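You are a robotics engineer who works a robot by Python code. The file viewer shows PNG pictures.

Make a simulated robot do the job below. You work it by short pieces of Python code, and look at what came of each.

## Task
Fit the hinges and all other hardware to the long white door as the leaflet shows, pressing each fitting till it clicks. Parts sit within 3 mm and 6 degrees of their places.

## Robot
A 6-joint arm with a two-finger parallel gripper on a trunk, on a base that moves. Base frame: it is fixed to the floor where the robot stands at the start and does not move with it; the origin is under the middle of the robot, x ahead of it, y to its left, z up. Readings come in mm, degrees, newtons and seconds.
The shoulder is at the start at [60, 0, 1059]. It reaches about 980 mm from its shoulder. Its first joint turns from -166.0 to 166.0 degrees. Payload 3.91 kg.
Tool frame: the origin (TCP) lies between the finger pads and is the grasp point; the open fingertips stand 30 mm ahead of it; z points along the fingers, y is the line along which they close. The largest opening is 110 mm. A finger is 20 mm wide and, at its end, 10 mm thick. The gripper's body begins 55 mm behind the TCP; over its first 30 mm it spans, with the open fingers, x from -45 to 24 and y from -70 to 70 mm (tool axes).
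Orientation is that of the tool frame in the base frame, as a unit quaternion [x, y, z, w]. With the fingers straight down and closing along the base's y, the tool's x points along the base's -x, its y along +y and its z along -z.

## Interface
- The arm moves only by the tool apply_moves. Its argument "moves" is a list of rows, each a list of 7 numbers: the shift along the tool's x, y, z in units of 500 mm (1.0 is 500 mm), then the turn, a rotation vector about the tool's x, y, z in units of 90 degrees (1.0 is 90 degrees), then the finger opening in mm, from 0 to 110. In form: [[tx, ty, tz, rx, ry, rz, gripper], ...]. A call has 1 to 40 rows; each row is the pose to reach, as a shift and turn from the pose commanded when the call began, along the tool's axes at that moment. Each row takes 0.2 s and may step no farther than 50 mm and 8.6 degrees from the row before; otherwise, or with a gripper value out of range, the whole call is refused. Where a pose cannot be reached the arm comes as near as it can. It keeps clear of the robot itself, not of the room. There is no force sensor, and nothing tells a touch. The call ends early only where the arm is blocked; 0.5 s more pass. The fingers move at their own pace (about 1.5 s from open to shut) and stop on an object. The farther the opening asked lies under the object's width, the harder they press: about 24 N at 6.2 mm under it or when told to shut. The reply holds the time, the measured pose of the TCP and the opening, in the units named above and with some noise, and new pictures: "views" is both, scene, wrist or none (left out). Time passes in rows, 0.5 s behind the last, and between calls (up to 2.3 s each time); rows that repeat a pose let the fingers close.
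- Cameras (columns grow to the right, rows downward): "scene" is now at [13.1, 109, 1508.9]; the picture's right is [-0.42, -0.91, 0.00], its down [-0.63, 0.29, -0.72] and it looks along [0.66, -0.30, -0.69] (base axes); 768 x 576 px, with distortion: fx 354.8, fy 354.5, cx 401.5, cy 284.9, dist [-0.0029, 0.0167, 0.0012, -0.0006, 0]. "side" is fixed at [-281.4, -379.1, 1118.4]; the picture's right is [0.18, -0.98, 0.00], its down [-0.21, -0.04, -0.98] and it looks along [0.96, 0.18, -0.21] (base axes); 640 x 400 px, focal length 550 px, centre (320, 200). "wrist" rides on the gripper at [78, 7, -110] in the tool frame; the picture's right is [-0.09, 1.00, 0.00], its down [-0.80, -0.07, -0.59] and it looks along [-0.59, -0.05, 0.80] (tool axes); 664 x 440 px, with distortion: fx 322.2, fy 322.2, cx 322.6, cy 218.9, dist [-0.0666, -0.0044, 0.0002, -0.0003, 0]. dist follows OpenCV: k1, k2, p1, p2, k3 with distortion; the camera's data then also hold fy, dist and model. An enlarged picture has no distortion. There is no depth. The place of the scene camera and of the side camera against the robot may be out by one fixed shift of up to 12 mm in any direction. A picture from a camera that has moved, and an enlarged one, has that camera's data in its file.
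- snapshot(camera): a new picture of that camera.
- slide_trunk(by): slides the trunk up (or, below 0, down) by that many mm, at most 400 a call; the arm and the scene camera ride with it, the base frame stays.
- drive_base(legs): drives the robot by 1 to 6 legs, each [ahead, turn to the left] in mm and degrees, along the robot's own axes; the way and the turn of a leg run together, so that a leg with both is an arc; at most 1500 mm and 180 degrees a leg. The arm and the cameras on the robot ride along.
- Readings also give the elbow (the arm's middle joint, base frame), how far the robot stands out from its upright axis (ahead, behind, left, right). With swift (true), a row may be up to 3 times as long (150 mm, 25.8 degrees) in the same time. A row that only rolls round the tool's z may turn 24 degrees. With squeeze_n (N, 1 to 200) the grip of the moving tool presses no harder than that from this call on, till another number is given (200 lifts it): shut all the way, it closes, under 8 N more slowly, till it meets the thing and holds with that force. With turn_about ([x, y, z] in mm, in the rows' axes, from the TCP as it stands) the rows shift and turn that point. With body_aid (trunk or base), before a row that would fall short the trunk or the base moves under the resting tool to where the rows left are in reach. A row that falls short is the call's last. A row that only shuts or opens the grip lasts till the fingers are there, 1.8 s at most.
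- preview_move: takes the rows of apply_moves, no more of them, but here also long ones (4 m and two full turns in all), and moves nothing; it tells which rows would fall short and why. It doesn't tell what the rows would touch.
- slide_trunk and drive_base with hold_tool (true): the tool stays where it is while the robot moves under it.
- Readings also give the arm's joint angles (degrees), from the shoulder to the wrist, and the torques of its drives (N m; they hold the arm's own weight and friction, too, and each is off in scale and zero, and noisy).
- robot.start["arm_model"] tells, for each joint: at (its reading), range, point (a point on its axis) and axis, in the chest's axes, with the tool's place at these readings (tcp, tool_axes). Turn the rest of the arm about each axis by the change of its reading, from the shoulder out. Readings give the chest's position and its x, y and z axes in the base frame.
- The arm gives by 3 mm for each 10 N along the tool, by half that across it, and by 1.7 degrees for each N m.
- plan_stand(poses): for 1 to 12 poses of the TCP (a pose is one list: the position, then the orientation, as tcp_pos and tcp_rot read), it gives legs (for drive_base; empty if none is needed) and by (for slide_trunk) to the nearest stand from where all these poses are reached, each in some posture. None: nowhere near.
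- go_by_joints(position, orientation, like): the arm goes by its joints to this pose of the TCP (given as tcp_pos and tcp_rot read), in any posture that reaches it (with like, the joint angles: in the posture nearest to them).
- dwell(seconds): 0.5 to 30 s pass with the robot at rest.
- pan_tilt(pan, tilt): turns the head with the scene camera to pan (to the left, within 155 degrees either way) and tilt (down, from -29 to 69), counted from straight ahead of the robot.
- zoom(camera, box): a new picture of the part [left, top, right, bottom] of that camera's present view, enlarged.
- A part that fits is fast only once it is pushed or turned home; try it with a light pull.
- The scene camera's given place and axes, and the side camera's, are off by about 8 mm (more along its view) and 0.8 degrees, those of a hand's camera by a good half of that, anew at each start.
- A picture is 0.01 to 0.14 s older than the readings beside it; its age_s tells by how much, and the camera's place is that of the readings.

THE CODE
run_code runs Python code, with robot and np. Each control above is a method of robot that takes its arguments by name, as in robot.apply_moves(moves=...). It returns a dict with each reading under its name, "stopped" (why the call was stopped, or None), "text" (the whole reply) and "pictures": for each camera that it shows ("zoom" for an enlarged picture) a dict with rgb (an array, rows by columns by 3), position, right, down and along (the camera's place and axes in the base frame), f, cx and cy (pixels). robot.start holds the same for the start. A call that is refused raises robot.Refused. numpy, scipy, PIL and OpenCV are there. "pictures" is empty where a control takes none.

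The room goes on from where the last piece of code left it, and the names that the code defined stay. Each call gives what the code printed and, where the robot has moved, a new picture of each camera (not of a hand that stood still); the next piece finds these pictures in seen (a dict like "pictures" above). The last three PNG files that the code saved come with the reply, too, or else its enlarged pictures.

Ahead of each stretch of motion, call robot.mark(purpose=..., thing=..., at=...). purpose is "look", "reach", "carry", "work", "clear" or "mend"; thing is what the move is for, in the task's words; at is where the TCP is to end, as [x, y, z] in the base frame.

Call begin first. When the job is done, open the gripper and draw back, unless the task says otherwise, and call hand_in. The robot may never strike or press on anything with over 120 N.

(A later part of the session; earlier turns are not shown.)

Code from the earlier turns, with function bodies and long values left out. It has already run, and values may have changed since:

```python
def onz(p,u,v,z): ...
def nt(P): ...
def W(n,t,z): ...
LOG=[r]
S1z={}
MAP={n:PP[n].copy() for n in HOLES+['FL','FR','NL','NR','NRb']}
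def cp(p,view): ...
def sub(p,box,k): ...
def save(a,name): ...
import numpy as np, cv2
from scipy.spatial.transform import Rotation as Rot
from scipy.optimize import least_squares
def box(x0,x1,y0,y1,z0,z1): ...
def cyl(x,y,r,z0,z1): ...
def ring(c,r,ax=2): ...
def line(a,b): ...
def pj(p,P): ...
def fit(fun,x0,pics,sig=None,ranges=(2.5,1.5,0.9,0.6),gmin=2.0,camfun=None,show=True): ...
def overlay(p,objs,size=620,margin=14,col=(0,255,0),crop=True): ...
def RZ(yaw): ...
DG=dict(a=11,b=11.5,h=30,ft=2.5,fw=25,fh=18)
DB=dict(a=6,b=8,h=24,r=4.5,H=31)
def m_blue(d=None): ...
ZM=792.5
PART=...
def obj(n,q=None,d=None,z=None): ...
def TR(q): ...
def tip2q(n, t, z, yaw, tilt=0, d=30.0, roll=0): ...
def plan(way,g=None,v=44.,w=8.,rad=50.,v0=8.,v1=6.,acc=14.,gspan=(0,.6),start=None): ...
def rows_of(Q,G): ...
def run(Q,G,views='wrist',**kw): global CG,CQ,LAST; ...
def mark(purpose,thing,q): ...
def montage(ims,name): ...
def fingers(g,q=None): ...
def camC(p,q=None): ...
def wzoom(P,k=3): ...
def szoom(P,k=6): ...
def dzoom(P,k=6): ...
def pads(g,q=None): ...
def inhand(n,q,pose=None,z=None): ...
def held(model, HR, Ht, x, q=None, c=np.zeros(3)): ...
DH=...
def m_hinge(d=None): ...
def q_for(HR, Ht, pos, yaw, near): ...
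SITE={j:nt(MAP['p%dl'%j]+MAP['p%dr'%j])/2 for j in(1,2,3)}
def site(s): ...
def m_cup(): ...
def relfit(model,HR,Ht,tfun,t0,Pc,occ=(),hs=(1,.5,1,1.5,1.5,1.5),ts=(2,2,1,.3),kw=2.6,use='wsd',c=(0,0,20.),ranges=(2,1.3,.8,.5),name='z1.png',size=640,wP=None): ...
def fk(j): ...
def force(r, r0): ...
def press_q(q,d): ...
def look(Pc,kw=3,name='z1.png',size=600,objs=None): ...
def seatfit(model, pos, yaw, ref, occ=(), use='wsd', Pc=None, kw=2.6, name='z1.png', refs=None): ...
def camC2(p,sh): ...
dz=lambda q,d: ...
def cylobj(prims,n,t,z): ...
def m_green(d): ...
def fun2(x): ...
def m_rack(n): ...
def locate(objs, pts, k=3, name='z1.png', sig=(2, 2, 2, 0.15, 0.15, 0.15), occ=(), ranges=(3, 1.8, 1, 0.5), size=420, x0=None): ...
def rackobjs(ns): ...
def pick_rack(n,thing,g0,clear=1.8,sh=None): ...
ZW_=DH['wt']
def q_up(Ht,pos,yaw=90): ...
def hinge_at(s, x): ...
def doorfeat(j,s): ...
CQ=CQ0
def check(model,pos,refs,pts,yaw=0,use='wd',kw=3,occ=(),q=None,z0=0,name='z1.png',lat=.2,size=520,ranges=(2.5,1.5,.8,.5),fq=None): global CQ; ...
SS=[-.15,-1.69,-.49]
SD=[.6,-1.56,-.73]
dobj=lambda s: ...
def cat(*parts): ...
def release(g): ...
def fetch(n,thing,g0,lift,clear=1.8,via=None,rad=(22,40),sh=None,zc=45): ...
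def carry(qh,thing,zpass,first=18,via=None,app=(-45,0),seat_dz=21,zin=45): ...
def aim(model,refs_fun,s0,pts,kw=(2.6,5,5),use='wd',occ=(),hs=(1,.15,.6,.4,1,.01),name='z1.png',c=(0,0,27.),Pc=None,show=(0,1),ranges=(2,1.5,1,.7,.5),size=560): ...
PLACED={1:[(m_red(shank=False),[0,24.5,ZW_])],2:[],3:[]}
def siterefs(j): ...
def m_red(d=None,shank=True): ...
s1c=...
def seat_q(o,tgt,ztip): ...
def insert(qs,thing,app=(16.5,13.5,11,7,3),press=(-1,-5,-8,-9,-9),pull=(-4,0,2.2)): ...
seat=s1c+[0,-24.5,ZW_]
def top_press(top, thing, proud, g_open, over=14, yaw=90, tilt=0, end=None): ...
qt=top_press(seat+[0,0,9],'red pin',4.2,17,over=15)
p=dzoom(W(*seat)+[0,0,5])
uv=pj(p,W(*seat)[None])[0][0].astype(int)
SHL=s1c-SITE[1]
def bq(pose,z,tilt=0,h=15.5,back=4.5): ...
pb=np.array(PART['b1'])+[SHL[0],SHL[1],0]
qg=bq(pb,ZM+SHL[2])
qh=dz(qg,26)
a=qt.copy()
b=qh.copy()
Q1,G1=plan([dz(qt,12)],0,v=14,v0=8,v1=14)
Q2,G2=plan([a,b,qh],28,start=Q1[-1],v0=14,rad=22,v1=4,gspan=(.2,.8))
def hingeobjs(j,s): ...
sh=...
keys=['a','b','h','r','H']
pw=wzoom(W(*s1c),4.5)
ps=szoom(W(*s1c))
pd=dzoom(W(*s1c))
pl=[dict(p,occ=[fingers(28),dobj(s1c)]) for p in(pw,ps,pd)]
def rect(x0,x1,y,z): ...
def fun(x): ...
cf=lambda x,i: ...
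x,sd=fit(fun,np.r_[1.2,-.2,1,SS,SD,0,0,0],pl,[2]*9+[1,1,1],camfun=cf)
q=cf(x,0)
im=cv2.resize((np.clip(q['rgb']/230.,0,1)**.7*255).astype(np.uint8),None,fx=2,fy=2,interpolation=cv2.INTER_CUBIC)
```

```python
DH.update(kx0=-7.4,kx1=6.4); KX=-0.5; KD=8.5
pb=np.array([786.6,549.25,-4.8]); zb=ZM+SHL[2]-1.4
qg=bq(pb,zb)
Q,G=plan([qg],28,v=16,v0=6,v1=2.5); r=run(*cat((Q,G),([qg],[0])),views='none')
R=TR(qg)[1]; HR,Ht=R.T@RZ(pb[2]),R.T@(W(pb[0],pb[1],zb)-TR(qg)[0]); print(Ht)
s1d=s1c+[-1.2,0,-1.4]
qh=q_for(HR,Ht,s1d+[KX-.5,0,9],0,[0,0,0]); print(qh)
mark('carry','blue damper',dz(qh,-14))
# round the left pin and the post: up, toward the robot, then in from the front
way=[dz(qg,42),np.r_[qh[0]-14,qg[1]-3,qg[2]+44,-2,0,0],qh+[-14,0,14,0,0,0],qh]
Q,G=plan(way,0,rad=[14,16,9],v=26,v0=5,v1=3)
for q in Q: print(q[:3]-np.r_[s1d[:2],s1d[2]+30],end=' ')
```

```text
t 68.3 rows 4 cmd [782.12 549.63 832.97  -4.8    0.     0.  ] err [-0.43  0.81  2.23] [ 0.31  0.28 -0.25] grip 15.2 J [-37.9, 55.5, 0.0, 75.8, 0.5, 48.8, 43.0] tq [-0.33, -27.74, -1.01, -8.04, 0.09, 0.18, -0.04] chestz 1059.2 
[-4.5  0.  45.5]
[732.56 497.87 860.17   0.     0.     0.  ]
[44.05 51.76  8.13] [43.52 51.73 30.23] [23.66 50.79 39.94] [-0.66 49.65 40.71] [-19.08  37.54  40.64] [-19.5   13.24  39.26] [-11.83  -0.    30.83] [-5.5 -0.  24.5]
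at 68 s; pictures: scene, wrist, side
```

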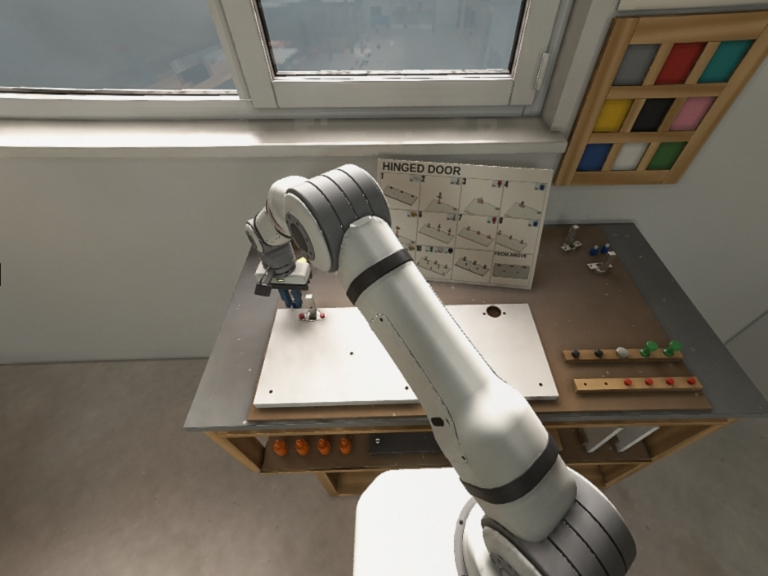

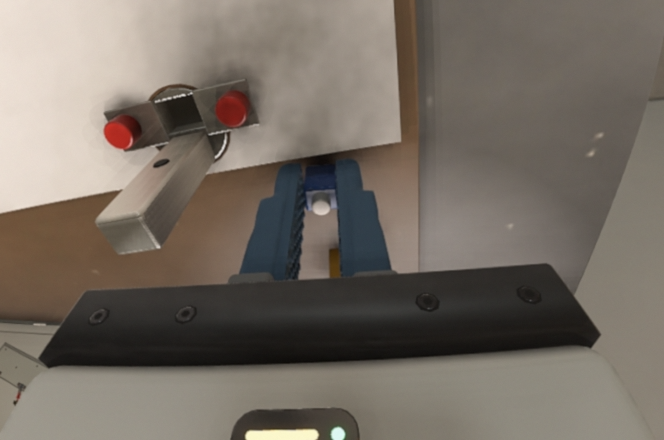

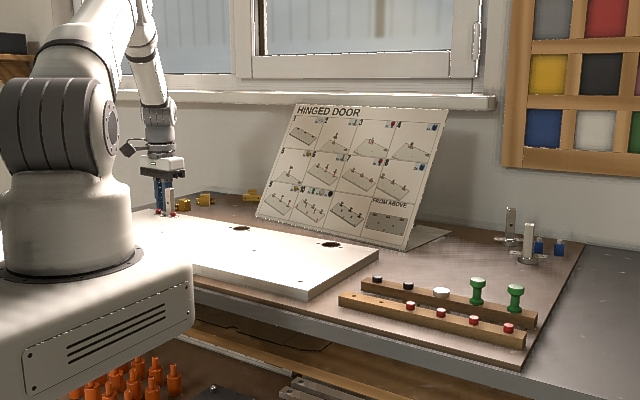

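```python
r=run(Q,G)
o,s1d,x=aim(m_blue(),siterefs(1),s1d,[W(*s1d)+[0,0,15],W(*s1d)+[0,0,15]],kw=(2.6,5),occ=[dobj(s1d)],use='wsd',hs=(1,.15,1,.5,1,.5),c=(0,0,27.))
print('part',nt(o[2])-s1d,nt(np.degrees(Rot.from_matrix(o[1]@RZ(0).T).as_rotvec())))
```

```text
t 70.4 rows 8 cmd [732.56 497.87 860.17   0.     0.     0.  ] err [-0.5   0.84  0.93] [ 0.09  0.13 -0.12] grip 15.2 J [-37.0, 44.7, 0.0, 93.4, 0.2, 41.9, 37.4] tq [-0.84, -25.5, -1.13, -7.25, 0.15, 0.31, -0.03] chestz 1059.3 
  fit n 1503 median err mm 0.15
in hand [-0.96 -0.01 -0.33  0.01  0.25  0.15] sd [0.15 0.06 0.24 0.29 0.26 0.44] 
site [738.63 498.45 807.36] change [0.57 0.58 1.69] sd [0.09 0.03 0.17] rot [-0.03 -0.01 -0.07] cams [ 0.32 -0.99  0.12  0.48 -1.27  0.5 ]
part [-0.69 -0.61  7.62] [-0.01  0.25 -0.15]
at 70 s; pictures: scene, wrist, side, z1.png
```

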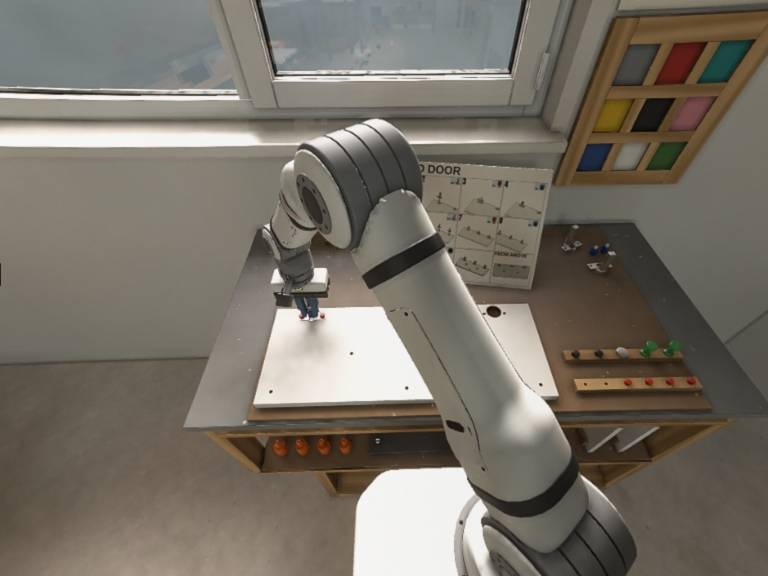

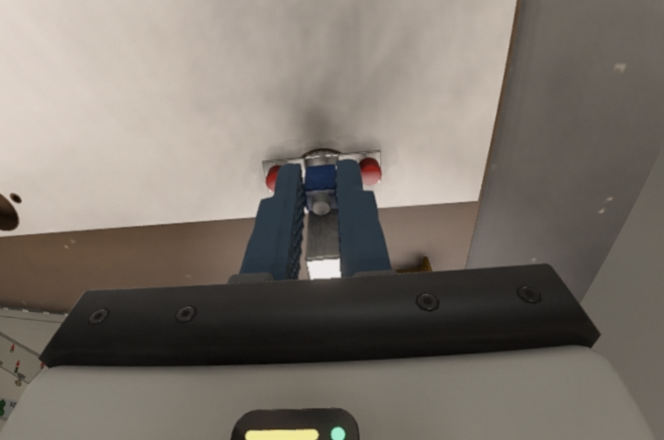

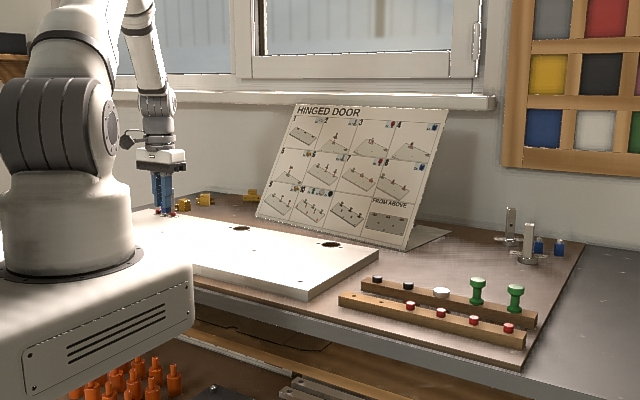

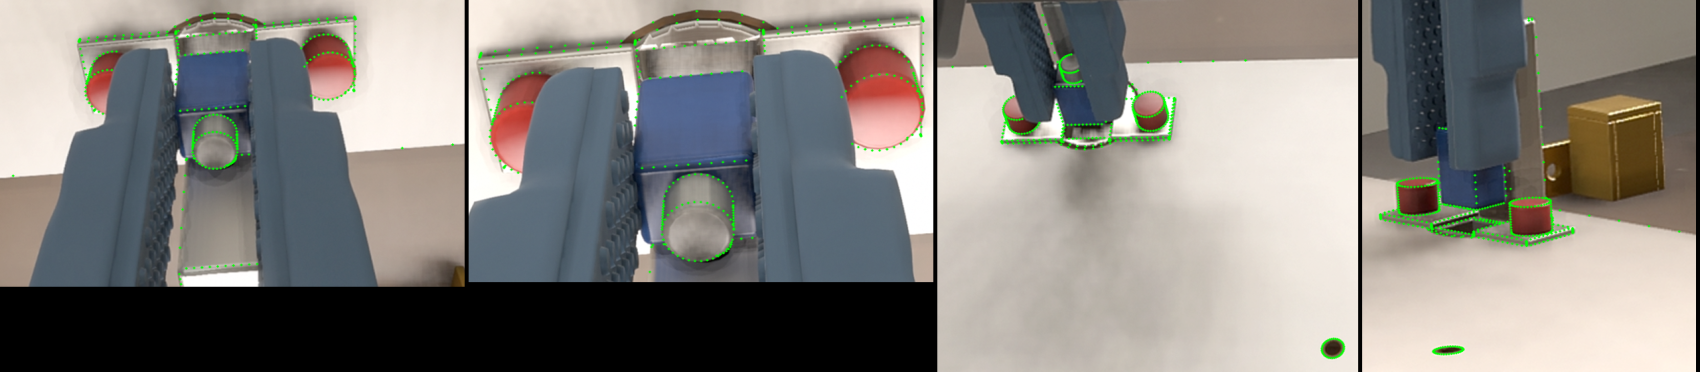

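```python
seat=s1d+[KX,0,-KD]; qs=seat_q(o,seat,0); print(qs-CQ)
mark('work','blue damper',dz(qs,4.6))
Q=[dz(qs,d) for d in(13,10,7.5,5.5,4.7)]
r=run(*cat((Q,[0]*5),([Q[-1]],[22])),views='none')
qt=tip2q(*(seat+[-4.5,0,DB['H']]),0)
up=dz(qt,8); Q1,G1=plan([up],22,v=14,v0=7,v1=5)
r=run(Q1,G1)
x=check(m_blue(),seat,siterefs(1)(s1d),[W(*s1d)+[0,0,12]],occ=[dobj(s1d)],z0=3,use='wsd',lat=.5,ranges=(3.5,2,1,.5),kw=3.5)
pl=look(W(*s1d)+[0,0,12],name='z2.png')
```

```text
[  0.19   0.61 -16.12   0.     0.     0.  ]
t 72.4 rows 6 cmd [732.76 498.48 848.75   0.     0.     0.  ] err [-1.36  0.3   0.75] [ 0.13 -0.09 -0.23] grip 21.9 J [-37.1, 45.7, 0.0, 93.5, 0.1, 40.6, 37.5] tq [0.37, -24.9, -0.56, -7.14, 0.11, 0.07, 0.01] chestz 1059.2 
t 73.2 rows 2 cmd [733.63 498.45 866.96   0.     0.     0.  ] err [-0.38 -0.02  1.84] [ 0.13 -0.09 -0.23] grip 21.9 J [-37.0, 44.0, 0.0, 93.3, 0.1, 42.5, 37.5] tq [0.5, -24.23, -0.82, -7.24, 0.13, 0.32, -0.01] chestz 1059.2 
  fit n 1402 median err mm 0.19
part off [-0.16  0.02  1.43] sd z 0.15 rot [ 0.24 -0.01 -0.36] hand shift [ 0.31 -0.07  0.46] [ 0.05 -0.39 -0.31]
at 73 s; pictures: scene, wrist, side, z1.png, z2.png
```

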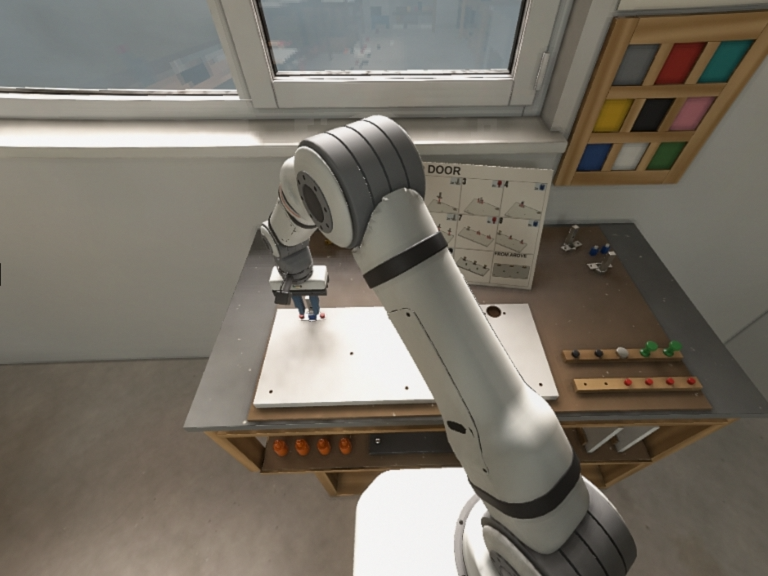

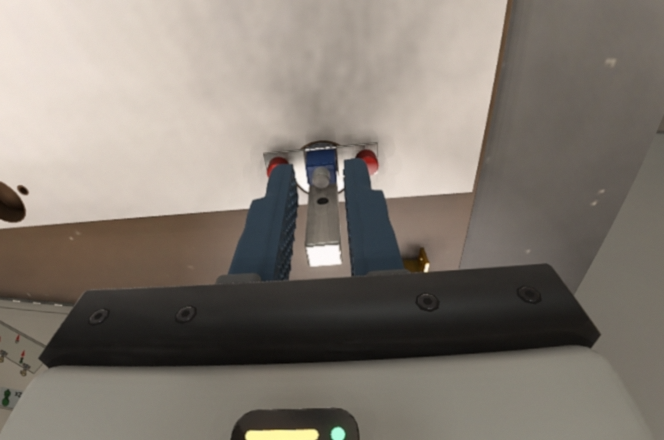

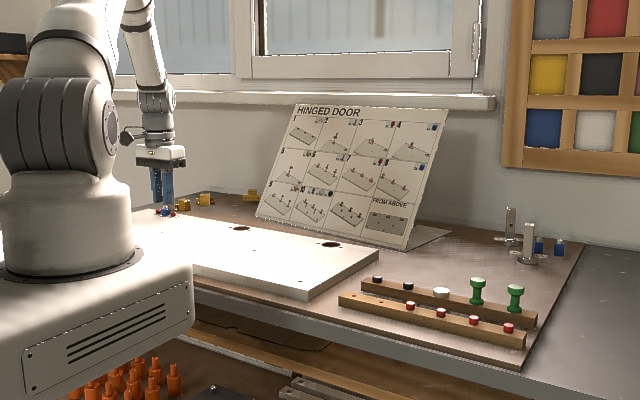

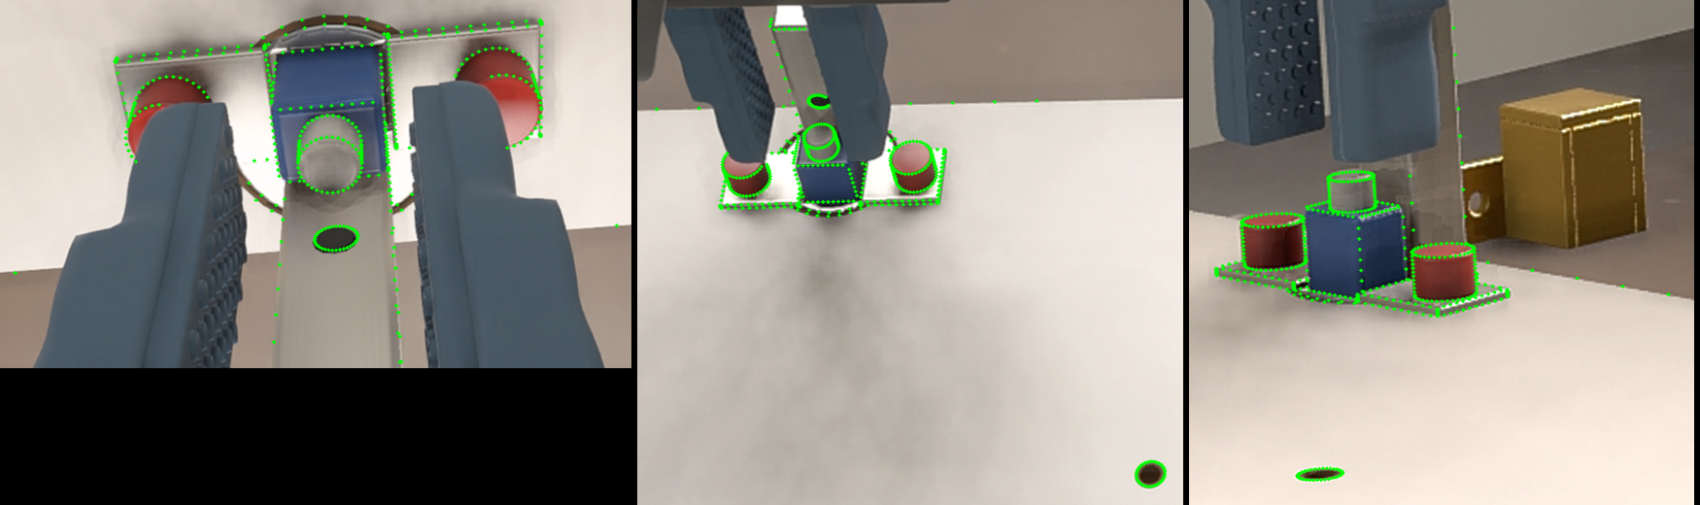

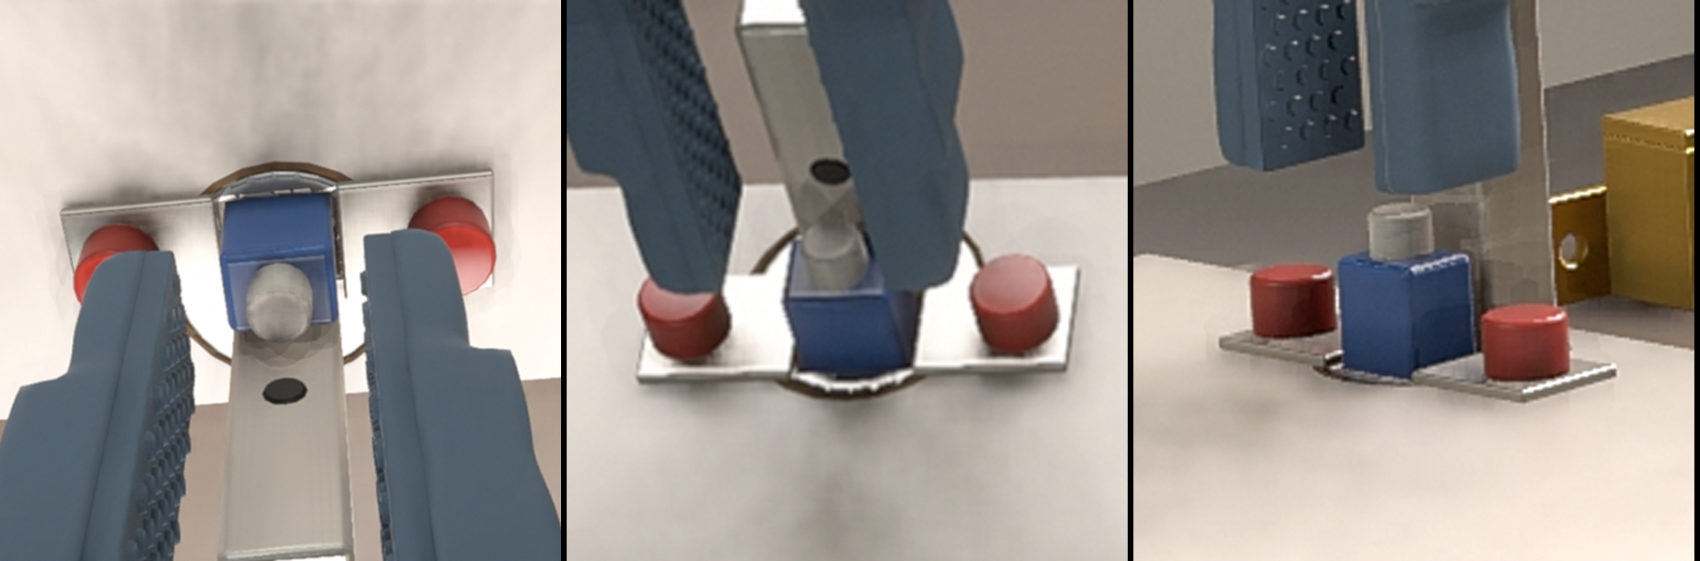

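```python
mark('work','blue damper',qt); r0=LAST
Q=[CQ.copy()]+[dz(qt,d) for d in(3,-1,-5.5,-10,-14,-14)]
r=run(np.array(Q),np.zeros(len(Q))); print('force',force(r,r0))
x=check(m_blue(),seat,siterefs(1)(s1d),[W(*s1d)+[0,0,12]],occ=[dobj(s1d)],z0=0,use='wsd',lat=.5,ranges=(3.5,2,1,.5),kw=3.5,q=qt)
```

```text
t 75.2 rows 7 cmd [733.63 498.45 844.96   0.     0.     0.  ] err [-2.35  0.06 15.44] [ 0.35 -0.63 -0.12] grip 0.1 J [-37.1, 45.0, 0.0, 93.3, -0.2, 41.1, 37.7] tq [-0.38, -8.75, -1.05, -0.65, 0.06, -0.75, 0.12] chestz 1059.6 
force [26.4 23.8]
  fit n 1140 median err mm 0.16
part off [ 0.21 -0.27 -0.08] sd z 0.21 rot [ 0.04  0.25 -0.07] hand shift [ 0.22 -0.1   0.78] [ 0.31 -0.08 -0.17]
at 75 s; pictures: scene, wrist, side, z1.png
```

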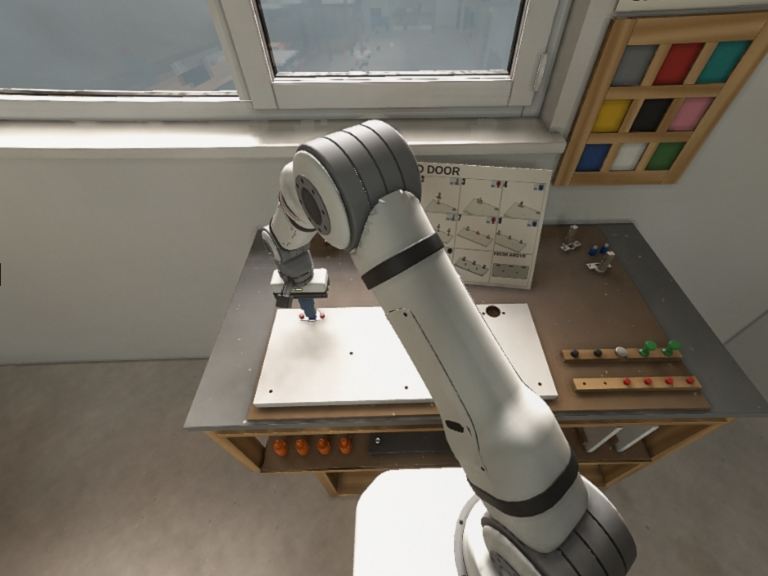

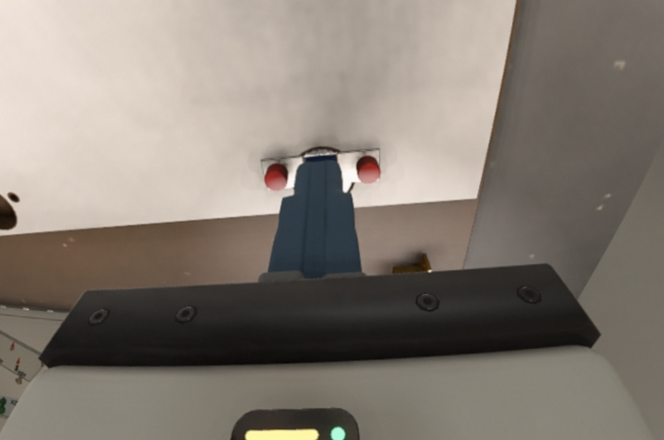

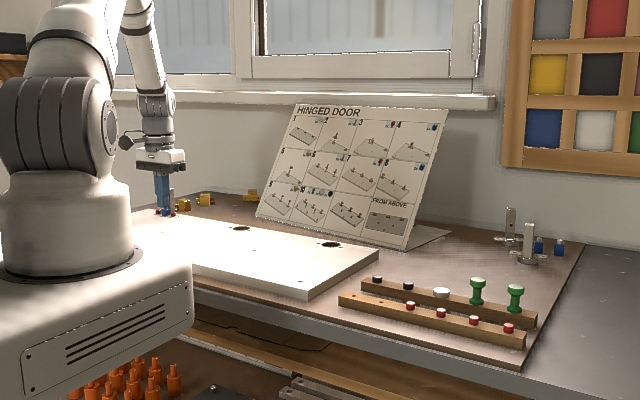

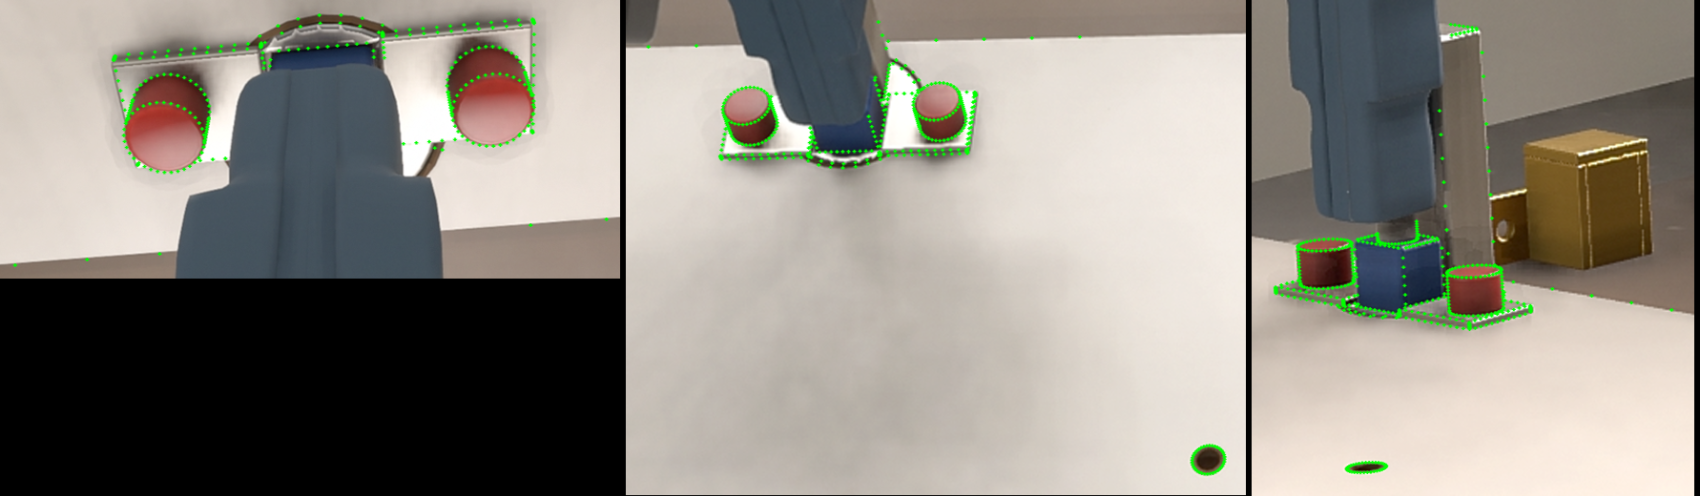

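```python
def regrip_pull(qt,depth,g_open,thing,pull=2.3):
    mark('work',thing,dz(qt,-depth)); r0=LAST
    Q=[dz(qt,-6),dz(qt,1.5),dz(qt,1.5),dz(qt,-depth),dz(qt,-depth),dz(qt,-depth+pull)]; G=[0,0,g_open,g_open,0,0]
    return run(np.array(Q),np.array(G,float))
rfree=LOG[-2]
r=regrip_pull(qt,5.3,16,'blue damper'); print('force',force(r,rfree))
x=check(m_blue(),seat,siterefs(1)(s1d),[W(*s1d)+[0,0,12]],occ=[dobj(s1d)],z0=1,use='wsd',lat=.5,ranges=(3,2,1,.5),kw=3.5,q=dz(qt,-4))
```

```text
t 77.4 rows 6 cmd [733.63 498.45 855.96   0.     0.     0.  ] err [ 0.19 -0.12 -1.76] [ 0.07  0.25 -0.12] grip 7.2 J [-36.9, 45.4, 0.0, 93.2, 0.3, 41.5, 37.2] tq [-0.27, -28.19, -0.87, -8.13, 0.24, 0.3, 0.03] chestz 1058.2 
force [-6.8 -3.3]
  fit n 1047 median err mm 0.15
part off [-0.02 -0.2   0.38] sd z 0.52 rot [ 0.18  0.05 -0.2 ] hand shift [ 0.64 -0.29 -0.77] [ 0.13 -0.22 -0.29]
at 77 s; pictures: scene, wrist, side, z1.png
```

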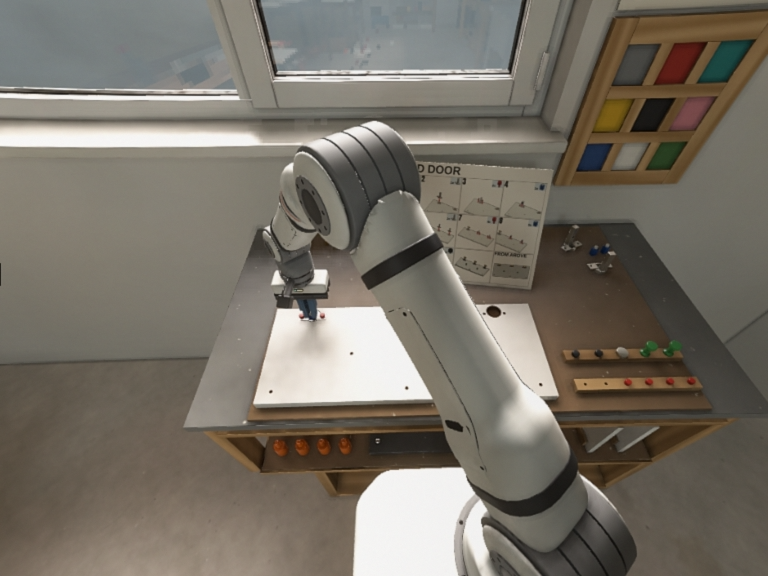

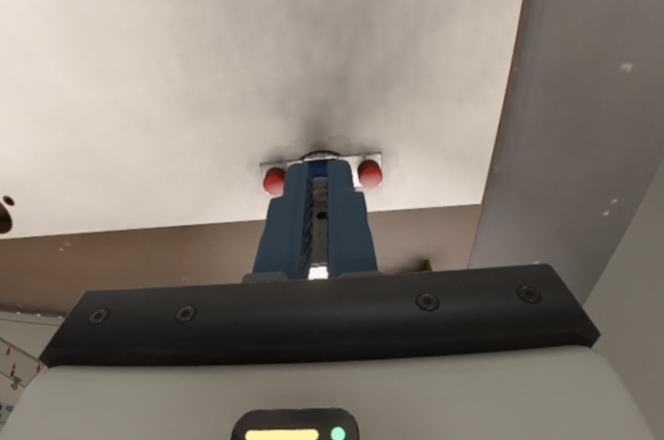

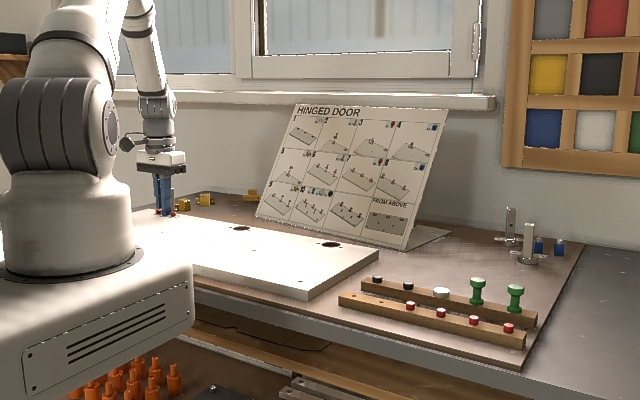

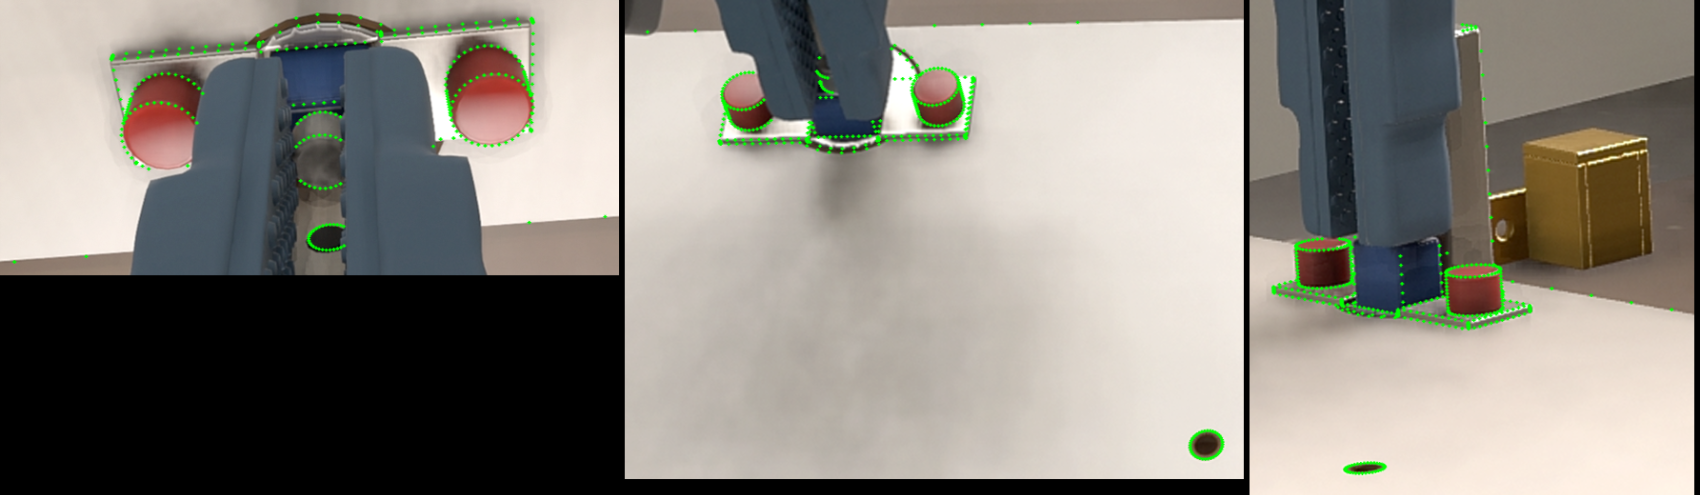

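```python
CH=np.array([246.5,57.05,1059.]); CR=Rot.from_euler('z',-21.05,degrees=True).as_matrix()
def ik(q,j0):
    P,R=TR(q); P=CR.T@(P-CH); R=CR.T@R; idx=[0,1,3,4,5,6]
    def f(a):
        j=np.zeros(7); j[idx]=a; p,r,_,_=fk(j); return np.r_[p-P,Rot.from_matrix(r@R.T).as_rotvec()*200]
    s=least_squares(f,np.array(j0,float)[idx],method='lm'); j=np.zeros(7); j[idx]=s.x; return j,np.abs(s.fun).max()
LEAF=np.array([[881,356,790],[809,-63,790],[968,-81,1054],[1030,332,1054.]])
lp=np.array([LEAF[0]*(1-u)*(1-v)+LEAF[1]*u*(1-v)+LEAF[2]*u*v+LEAF[3]*(1-u)*v for u in np.linspace(0,1,60) for v in np.linspace(0,1,40)])
def boxd(P,lo,hi): return np.linalg.norm(np.maximum(0,np.maximum(np.array(lo)-P,P-np.array(hi))),axis=1)
def body(q,j,g):
    P,R=TR(q); S=[]
    for x in(-20,20):
        for y in(-65,-30,0,30,65):
            for z in(-58,-85,-105): S.append((P+R@[x,y,z],6,'hand'))
    for s in(-1,1):
        for z in range(-50,26,5):
            for x in(-5,5): S.append((P+R@[x,s*(g/2+5),z],5.5,'finger'))
    S+=[(P+R@[86,8,-120],22,'cam'),(P+R@[55,5,-125],15,'cam'),(P+R@[0,0,-135],42,'wrist'),(P+R@[0,0,-205],55,'wrist')]
    _,_,O,_=fk(j); E=CH+CR@O[3]; Wr=CH+CR@O[5]
    S+=[(E+(Wr-E)*u,65-15*u,'fore') for u in np.linspace(0,1,8)]
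    return np.array([nt(s[0]) for s in S]),np.array([s[1] for s in S]),[s[2] for s in S]
def clear(Q,G,extra={}):
    j=np.array(LAST['joint angles'],float); best={}; J=[]
    for i,(q,g) in enumerate(zip(Q,G)):
        j,e=ik(q,j); J.append(j); P,rr,nm=body(q,j,g)
        if e>.1: print('row',i,'ik error',e)
        ds={'leaf':np.linalg.norm(P[:,None]-lp[None],axis=2).min(1),'sill':boxd(P,[1050,-140,1048],[1200,2000,1080]),'wall':1088-P[:,0],'door':P[:,2]-807}
        for k,(lo,hi) in extra.items(): ds[k]=boxd(P,lo,hi)
        for k,d in ds.items():
            d=d-rr; m=int(np.argmin(d))
            if k not in best or d[m]<best[k][0]: best[k]=(round(float(d[m])),nm[m],i)
    J=np.array(J); print(len(Q),'rows',best,'\nJmin',J.min(0),'Jmax',J.max(0),'max step',np.abs(np.diff(J,axis=0)).max(0)); return J
def postbox(j,top=62): s=SITE[j]; return ([s[0]+7,s[1]-10,800],[s[0]+24,s[1]+8,807+top])
def gq(pose,z,yaw,tilt,c,h): y=np.radians(yaw); return tip2q(pose[0]+c*np.cos(y),pose[1]+c*np.sin(y),z+h,yaw,tilt)
pg=np.array(PART['g3'])+[0,-1.8,0]; qg=gq(pg,ZM,pg[2]+180,25,4.5,16.5); qh=qg.copy(); qh[:3]=nt(W(*qg[:3])-TR(qg)[1][:,2]*32)
way=[dz(CQ,58)+[-3,0,0,0,0,0],qh+[-55,-5,50,-5,-3,0],qh]
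Q,G=plan(way,40,rad=[16,50],v1=4,gspan=(.3,.8)); G=np.where(G<16,16,G)
clear(*cat((Q,G),([qg],[40])),{'post':postbox(1)}); print(qg,qh)
R=TR(qg)[1]; HRg,Htg=R.T@RZ(pg[2]),R.T@(W(pg[0],pg[1],ZM)-TR(qg)[0])
qp=q_for(HRg,Htg,s1d+[15,0,62+8],0,[180,25,0]); print(qp)
wayc=[dz(qg,45)+[-10,0,0,0,0,0],np.r_[880,510,qp[2]+12,75,25,0],dz(qp,14),qp]
Q2,G2=plan(wayc,22,start=qg,rad=[30,60,12],v1=3); J=clear(Q2,G2*0+22,{'post':postbox(1)})
```

```text
12 rows {'leaf': (42, 'hand', 8), 'sill': (42, 'wrist', 11), 'wall': (23, 'hand', 11), 'door': (-5, 'finger', 11), 'post': (3, 'finger', 0)} 
Jmin [-37.07  41.32   0.    39.63  -5.13  38.27 -10.75] Jmax [-22.59  74.1    0.    93.13   5.02  46.46  37.45] max step [2.3  5.89 0.   7.71 3.15 2.65 8.47]
[1031.87  481.74  832.25   30.57   25.      0.  ] [1020.23  474.86  861.25   30.57   25.      0.  ]
[761.81 498.45 921.05 180.    25.     0.  ]
22 rows {'leaf': (52, 'hand', 1), 'sill': (42, 'wrist', 0), 'wall': (26, 'hand', 0), 'door': (10, 'finger', 0), 'post': (23, 'finger', 21)} 
Jmin [ -31.06   50.05    0.     41.76    4.69   38.19 -153.13] Jmax [-22.82  71.97   0.    73.2   30.29  81.43 -10.19] max step [ 1.02  5.23  0.    8.2   5.26  3.65 11.45]
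at 77 s; pictures: none, as the robot has not moved
```

```python
p=cp(S1z['L'],'S1'); print('mat back',nt(onz(p,300,69,788.6)),'table back',nt(onz(p,150,54,779)),'wall if table at 788',nt(onz(p,150,54,788)))
PLACED[1].append((m_blue(),[KX,0,-KD]))
mark('clear','blue damper',dz(CQ,50)); release(16)
mark('reach','gold mounting plate',qg)
Q,G=plan(way,40,rad=[16,50],v1=4,gspan=(.3,.8))
r=run(Q,G)
def partfit(n,pose,z,k=4,occ=(),use='wsd',hz=15,ranges=(3,2,1,.5),sz=1.2):
    # pose of a loose part in the commanded frame; fixed cameras see part and pads together
    Pc=W(pose[0],pose[1],z+hz); g=LAST['gripper_width']; pl=[wzoom(Pc,k)]
    if 's' in use: pl.append(szoom(Pc))
    if 'd' in use: pl.append(dzoom(Pc))
    pl=[dict(p,occ=[fingers(g)]+list(occ)) for p in pl]
    fun=lambda x:[obj(n,x[:3],None,x[3])]
    cf=lambda x,i:pl[i] if i==0 else dict(pl[i],position=pl[i]['position']+W(*x[4:7]))
    x,sd=fit(fun,np.r_[pose,z,0,0,0],pl,[3,3,5,sz,3,3,3],camfun=cf,ranges=ranges); print(n,x[:4],'change',x[:4]-np.r_[pose,z],'sd',sd[:4],'fixed cams',x[4:])
    montage([overlay(cf(x,i),fun(x)+([pads(g)] if i else []),560,30) for i in range(len(pl))],'z1.png'); return x[:3].copy(),x[3]
pg2,zg=partfit('g3',pg,ZM,use='w')
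```

```text
mat back [1081.49  557.93  788.6 ] table back [1107.47  642.07  779.  ] wall if table at 788 [1096.48  637.81  788.  ]
t 78.2 rows 1 cmd [733.63 498.45 855.96   0.     0.     0.  ] err [-1.24 -0.57  1.04] [ 0.07  0.25 -0.12] grip 16.3 J [-36.9, 45.3, 0.0, 93.1, 0.3, 41.8, 37.2] tq [-0.18, -25.07, -0.93, -6.93, 0.12, 0.24, 0.07] chestz 1058.3 
t 80.9 rows 11 cmd [1020.23  474.86  861.25   30.57   25.      0.  ] err [-0.67 -0.22 -0.55] [ 0.06  0.12 -0.06] grip 40.5 J [-22.6, 67.9, 0.0, 48.0, 5.2, 39.4, -10.7] tq [-0.15, -31.9, -1.33, -9.75, 0.13, -0.45, 0.02] chestz 1058.3 
  fit n 127 median err mm 0.06
g3 [1039.26  486.21 -149.09  789.19] change [0.35 0.31 0.34 0.63] sd [0.2  0.11 0.3  0.2 ] fixed cams [0. 0. 0.]
at 81 s; pictures: scene, wrist, side, z1.png
```

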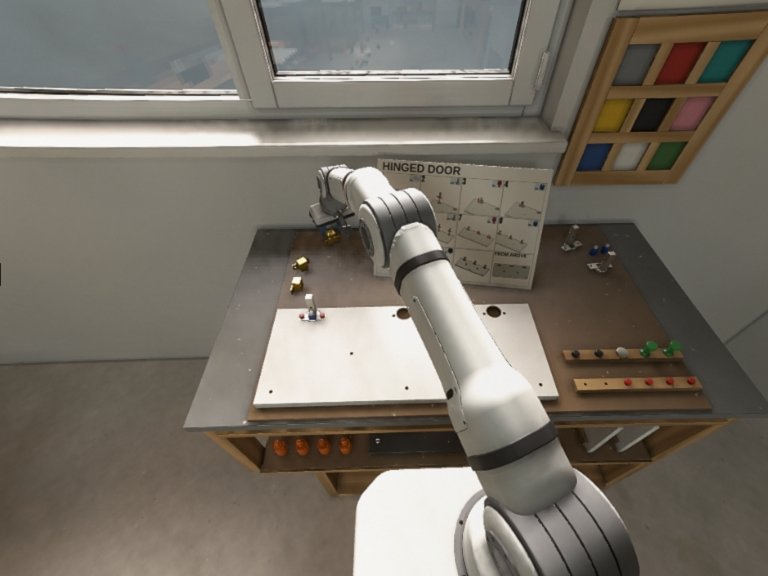

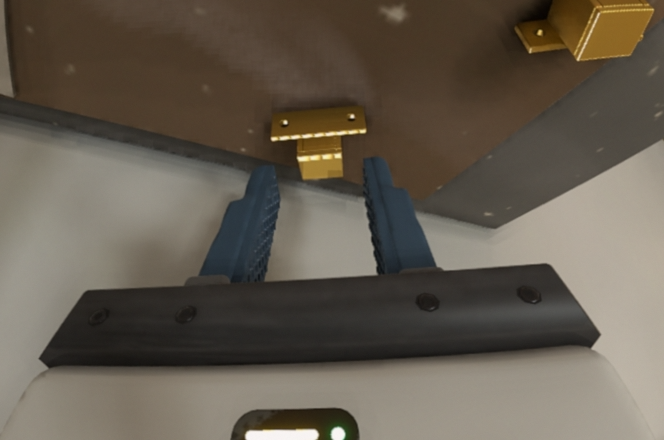

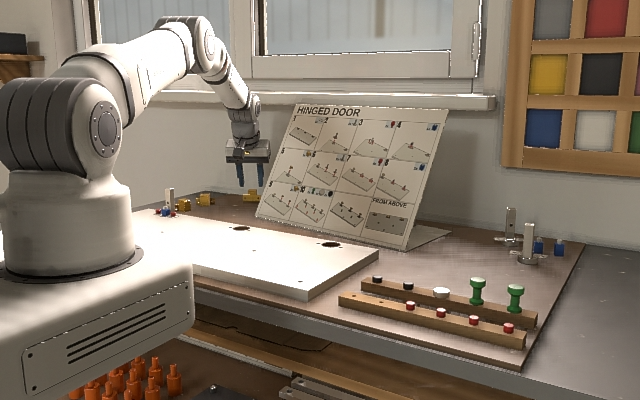

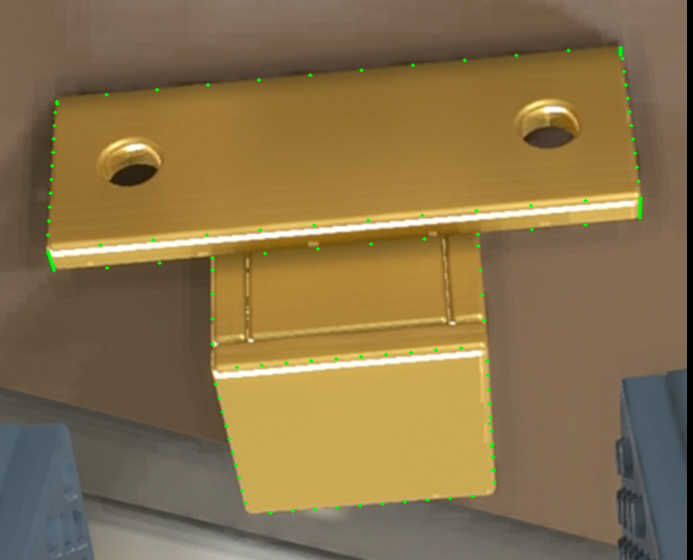

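```python
qg=gq(pg2,zg,pg2[2]+180,25,4.5,16.5)
Q,G=plan([qg],34,v=18,v0=6,v1=2.5); r=run(*cat((Q,G),([qg],[0])),views='none')
R=TR(qg)[1]; HR,Ht=R.T@RZ(pg2[2]),R.T@(W(pg2[0],pg2[1],zg)-TR(qg)[0])
PH=DH['ph']-DH['ch']; PX=15.0
qp=q_for(HR,Ht,s1d+[PX,0,PH+7],0,[180,25,0]); print(qp)
mark('carry','gold mounting plate',dz(qp,-34))
wayc=[dz(qg,45)+[-10,0,0,0,0,0],np.r_[880,510,qp[2]+12,75,25,0],dz(qp,14),qp]
Q2,G2=plan(wayc,0,rad=[30,60,12],v1=3)
print(robot.preview_move(moves=rows_of(Q2,G2))['text'])
r=run(Q2,G2)
def m_gold(d=None):
    d=d or DG
    return [box(-d['a'],d['a'],-d['b'],d['b'],0,d['h']),box(d['a'],d['a']+d['ft'],-d['fw'],d['fw'],0,d['fh'])]
Pt=W(*(s1d+[PX,0,PH]))
o,s1e,x=aim(m_gold(),siterefs(1),s1d,[Pt-[0,0,18],Pt+[0,0,5]],kw=(2.2,4),occ=[dobj(s1d)],use='wsd',hs=(1,.15,1,.5,1,.5),c=(0,0,22.),Pc=Pt-[0,0,15],size=700)
print('part',nt(o[2])-s1e,nt(np.degrees(Rot.from_matrix(o[1]@RZ(0).T).as_rotvec())))
```

```text
t 82.5 rows 4 cmd [1032.24  482.01  832.88   30.91   25.      0.  ] err [-0.07 -0.37  1.82] [ 0.11  0.14 -0.15] grip 22.0 J [-22.7, 73.8, 0.0, 39.9, 5.2, 41.7, -10.9] tq [-0.06, -31.82, -1.24, -8.87, 0.25, -0.23, 0.02] chestz 1058.2 
[761.81 498.45 919.75 180.    25.     0.  ]
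every row is in reach
t 87.4 rows 22 cmd [761.81 498.45 919.75 180.    25.     0.  ] err [-1.73 -0.23  0.65] [0.31 0.22 0.11] grip 22.0 J [-31.0, 53.4, 0.0, 68.0, 13.2, 80.6, -153.3] tq [0.55, -28.23, -1.19, -8.44, 0.33, 0.6, 0.18] chestz 1058.2 
  fit n 1993 median err mm 0.22
in hand [ 0.77  0.04  1.03  0.15 -0.4  -0.22] sd [0.09 0.06 0.18 0.25 0.31 0.21] 
site [740.15 498.41 807.56] change [ 1.52 -0.04  0.21] sd [0.13 0.04 0.15] rot [ 0.02 -0.07 -0.14] cams [ 1.52 -1.01  0.53  1.02 -1.99  1.08]
part [13.58  0.1  67.23] [0.22 0.4  0.14]
at 87 s; pictures: scene, wrist, side, z1.png
```

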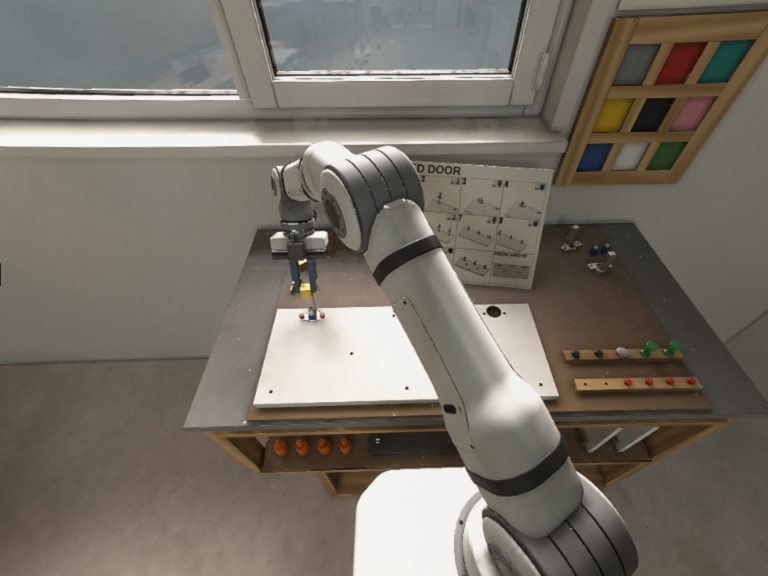

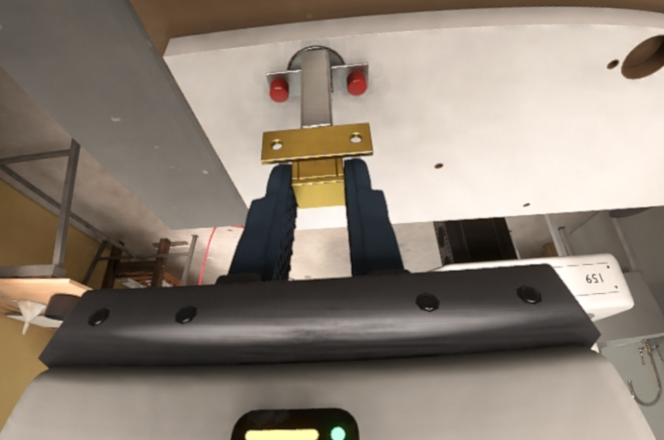

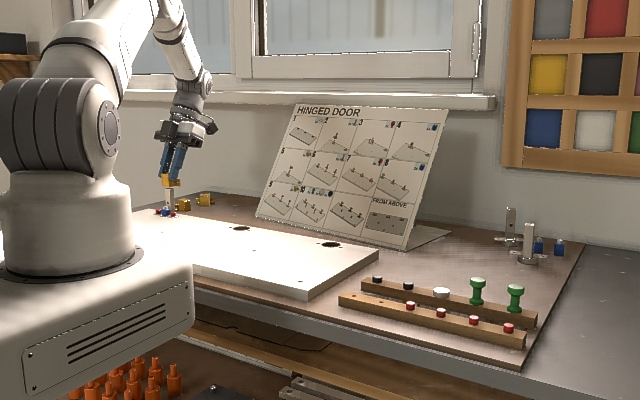

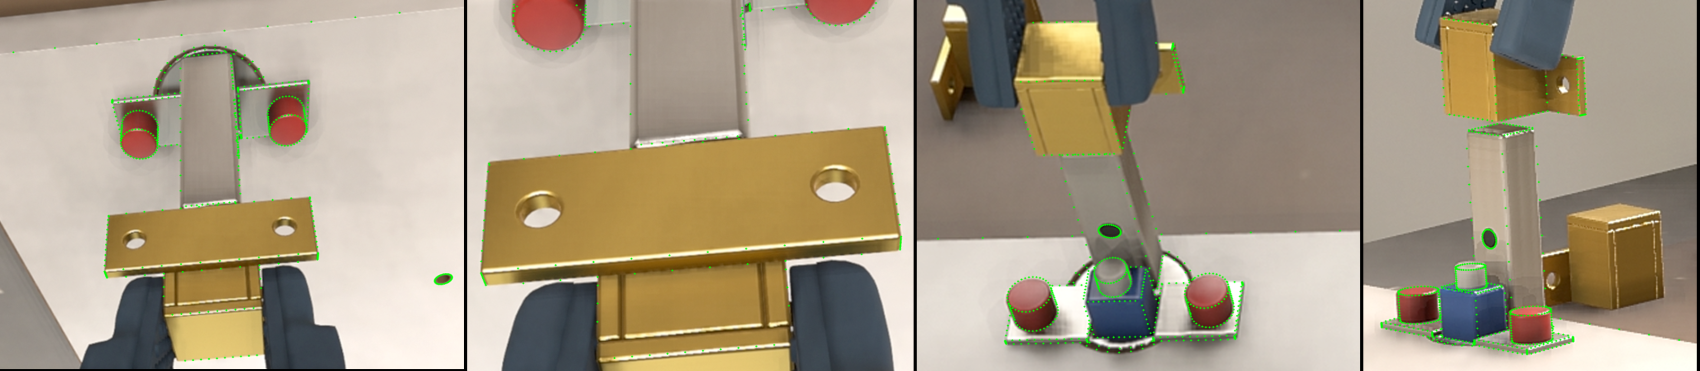

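```python
def m_post(): return [box(-6.9,6.9,-7.8,7.8,-48,0)]
def aim_gold(s,use='wsd',name='z1.png',x0=None):
    Pt=W(*(s+[PX,0,PH])); oc=[fingers(LAST['gripper_width'])]+[(m,RZ(0),W(*(s+o))) for m,o in [(m_blue(),[KX,0,-KD])]]
    pl=[wzoom(Pt-[0,0,3],3)]; kind=[0]
    if 's' in use: pl.append(szoom(Pt));kind.append(1)
    if 'd' in use: pl.append(dzoom(Pt));kind.append(2)
    pl=[dict(p,occ=oc) for p in pl]
    def fun(x): return [held(m_gold(),HR,Ht,x[:6],c=np.array([0,0,22.])),(m_post()+[ring([-7.6,0,DH['dz']-DH['ph']],3,0)],Rot.from_rotvec(W(*np.radians(x[9:12]))).as_matrix()@RZ(0),W(*x[6:9]))]
    cf=lambda x,i:pl[i] if kind[i]==0 else dict(pl[i],position=pl[i]['position']+W(*x[9+3*kind[i]:12+3*kind[i]]))
    xx=np.r_[np.zeros(6) if x0 is None else x0[:6],s+[PX,0,PH],0,0,0,(np.r_[SS,SD] if x0 is None else x0[12:18])]
    x,sd=fit(fun,xx,pl,[1,.15,1,.5,1,.5]+[1,1,.5]+[.7,.7,.5]+[1.5]*6,camfun=cf,ranges=(1.5,1,.7,.5))
    o=fun(x)[0]; print('in hand',x[:6],'post vs site',x[6:9]-s,'sd',sd[6:9],'lean',x[9:12]); print('sleeve - post top',nt(o[2])-x[6:9],'rot',nt(np.degrees(Rot.from_matrix(o[1]@RZ(0).T).as_rotvec())))
    montage([overlay(cf(x,i),fun(x),900) for i in range(len(pl))],name); return o,x
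o,xg=aim_gold(s1e,x0=x)
```

```text
fit n 499 median err mm 0.1
in hand [ 0.86  0.03  1.01  0.08 -0.84 -0.23] post vs site [14.96 -0.02 62.02] sd [0.24 0.15 0.22] lean [-0.53 -0.06  0.02]
sleeve - post top [-1.47  0.1   5.18] rot [0.17 0.84 0.18]
at 87 s; pictures: z1.png
```

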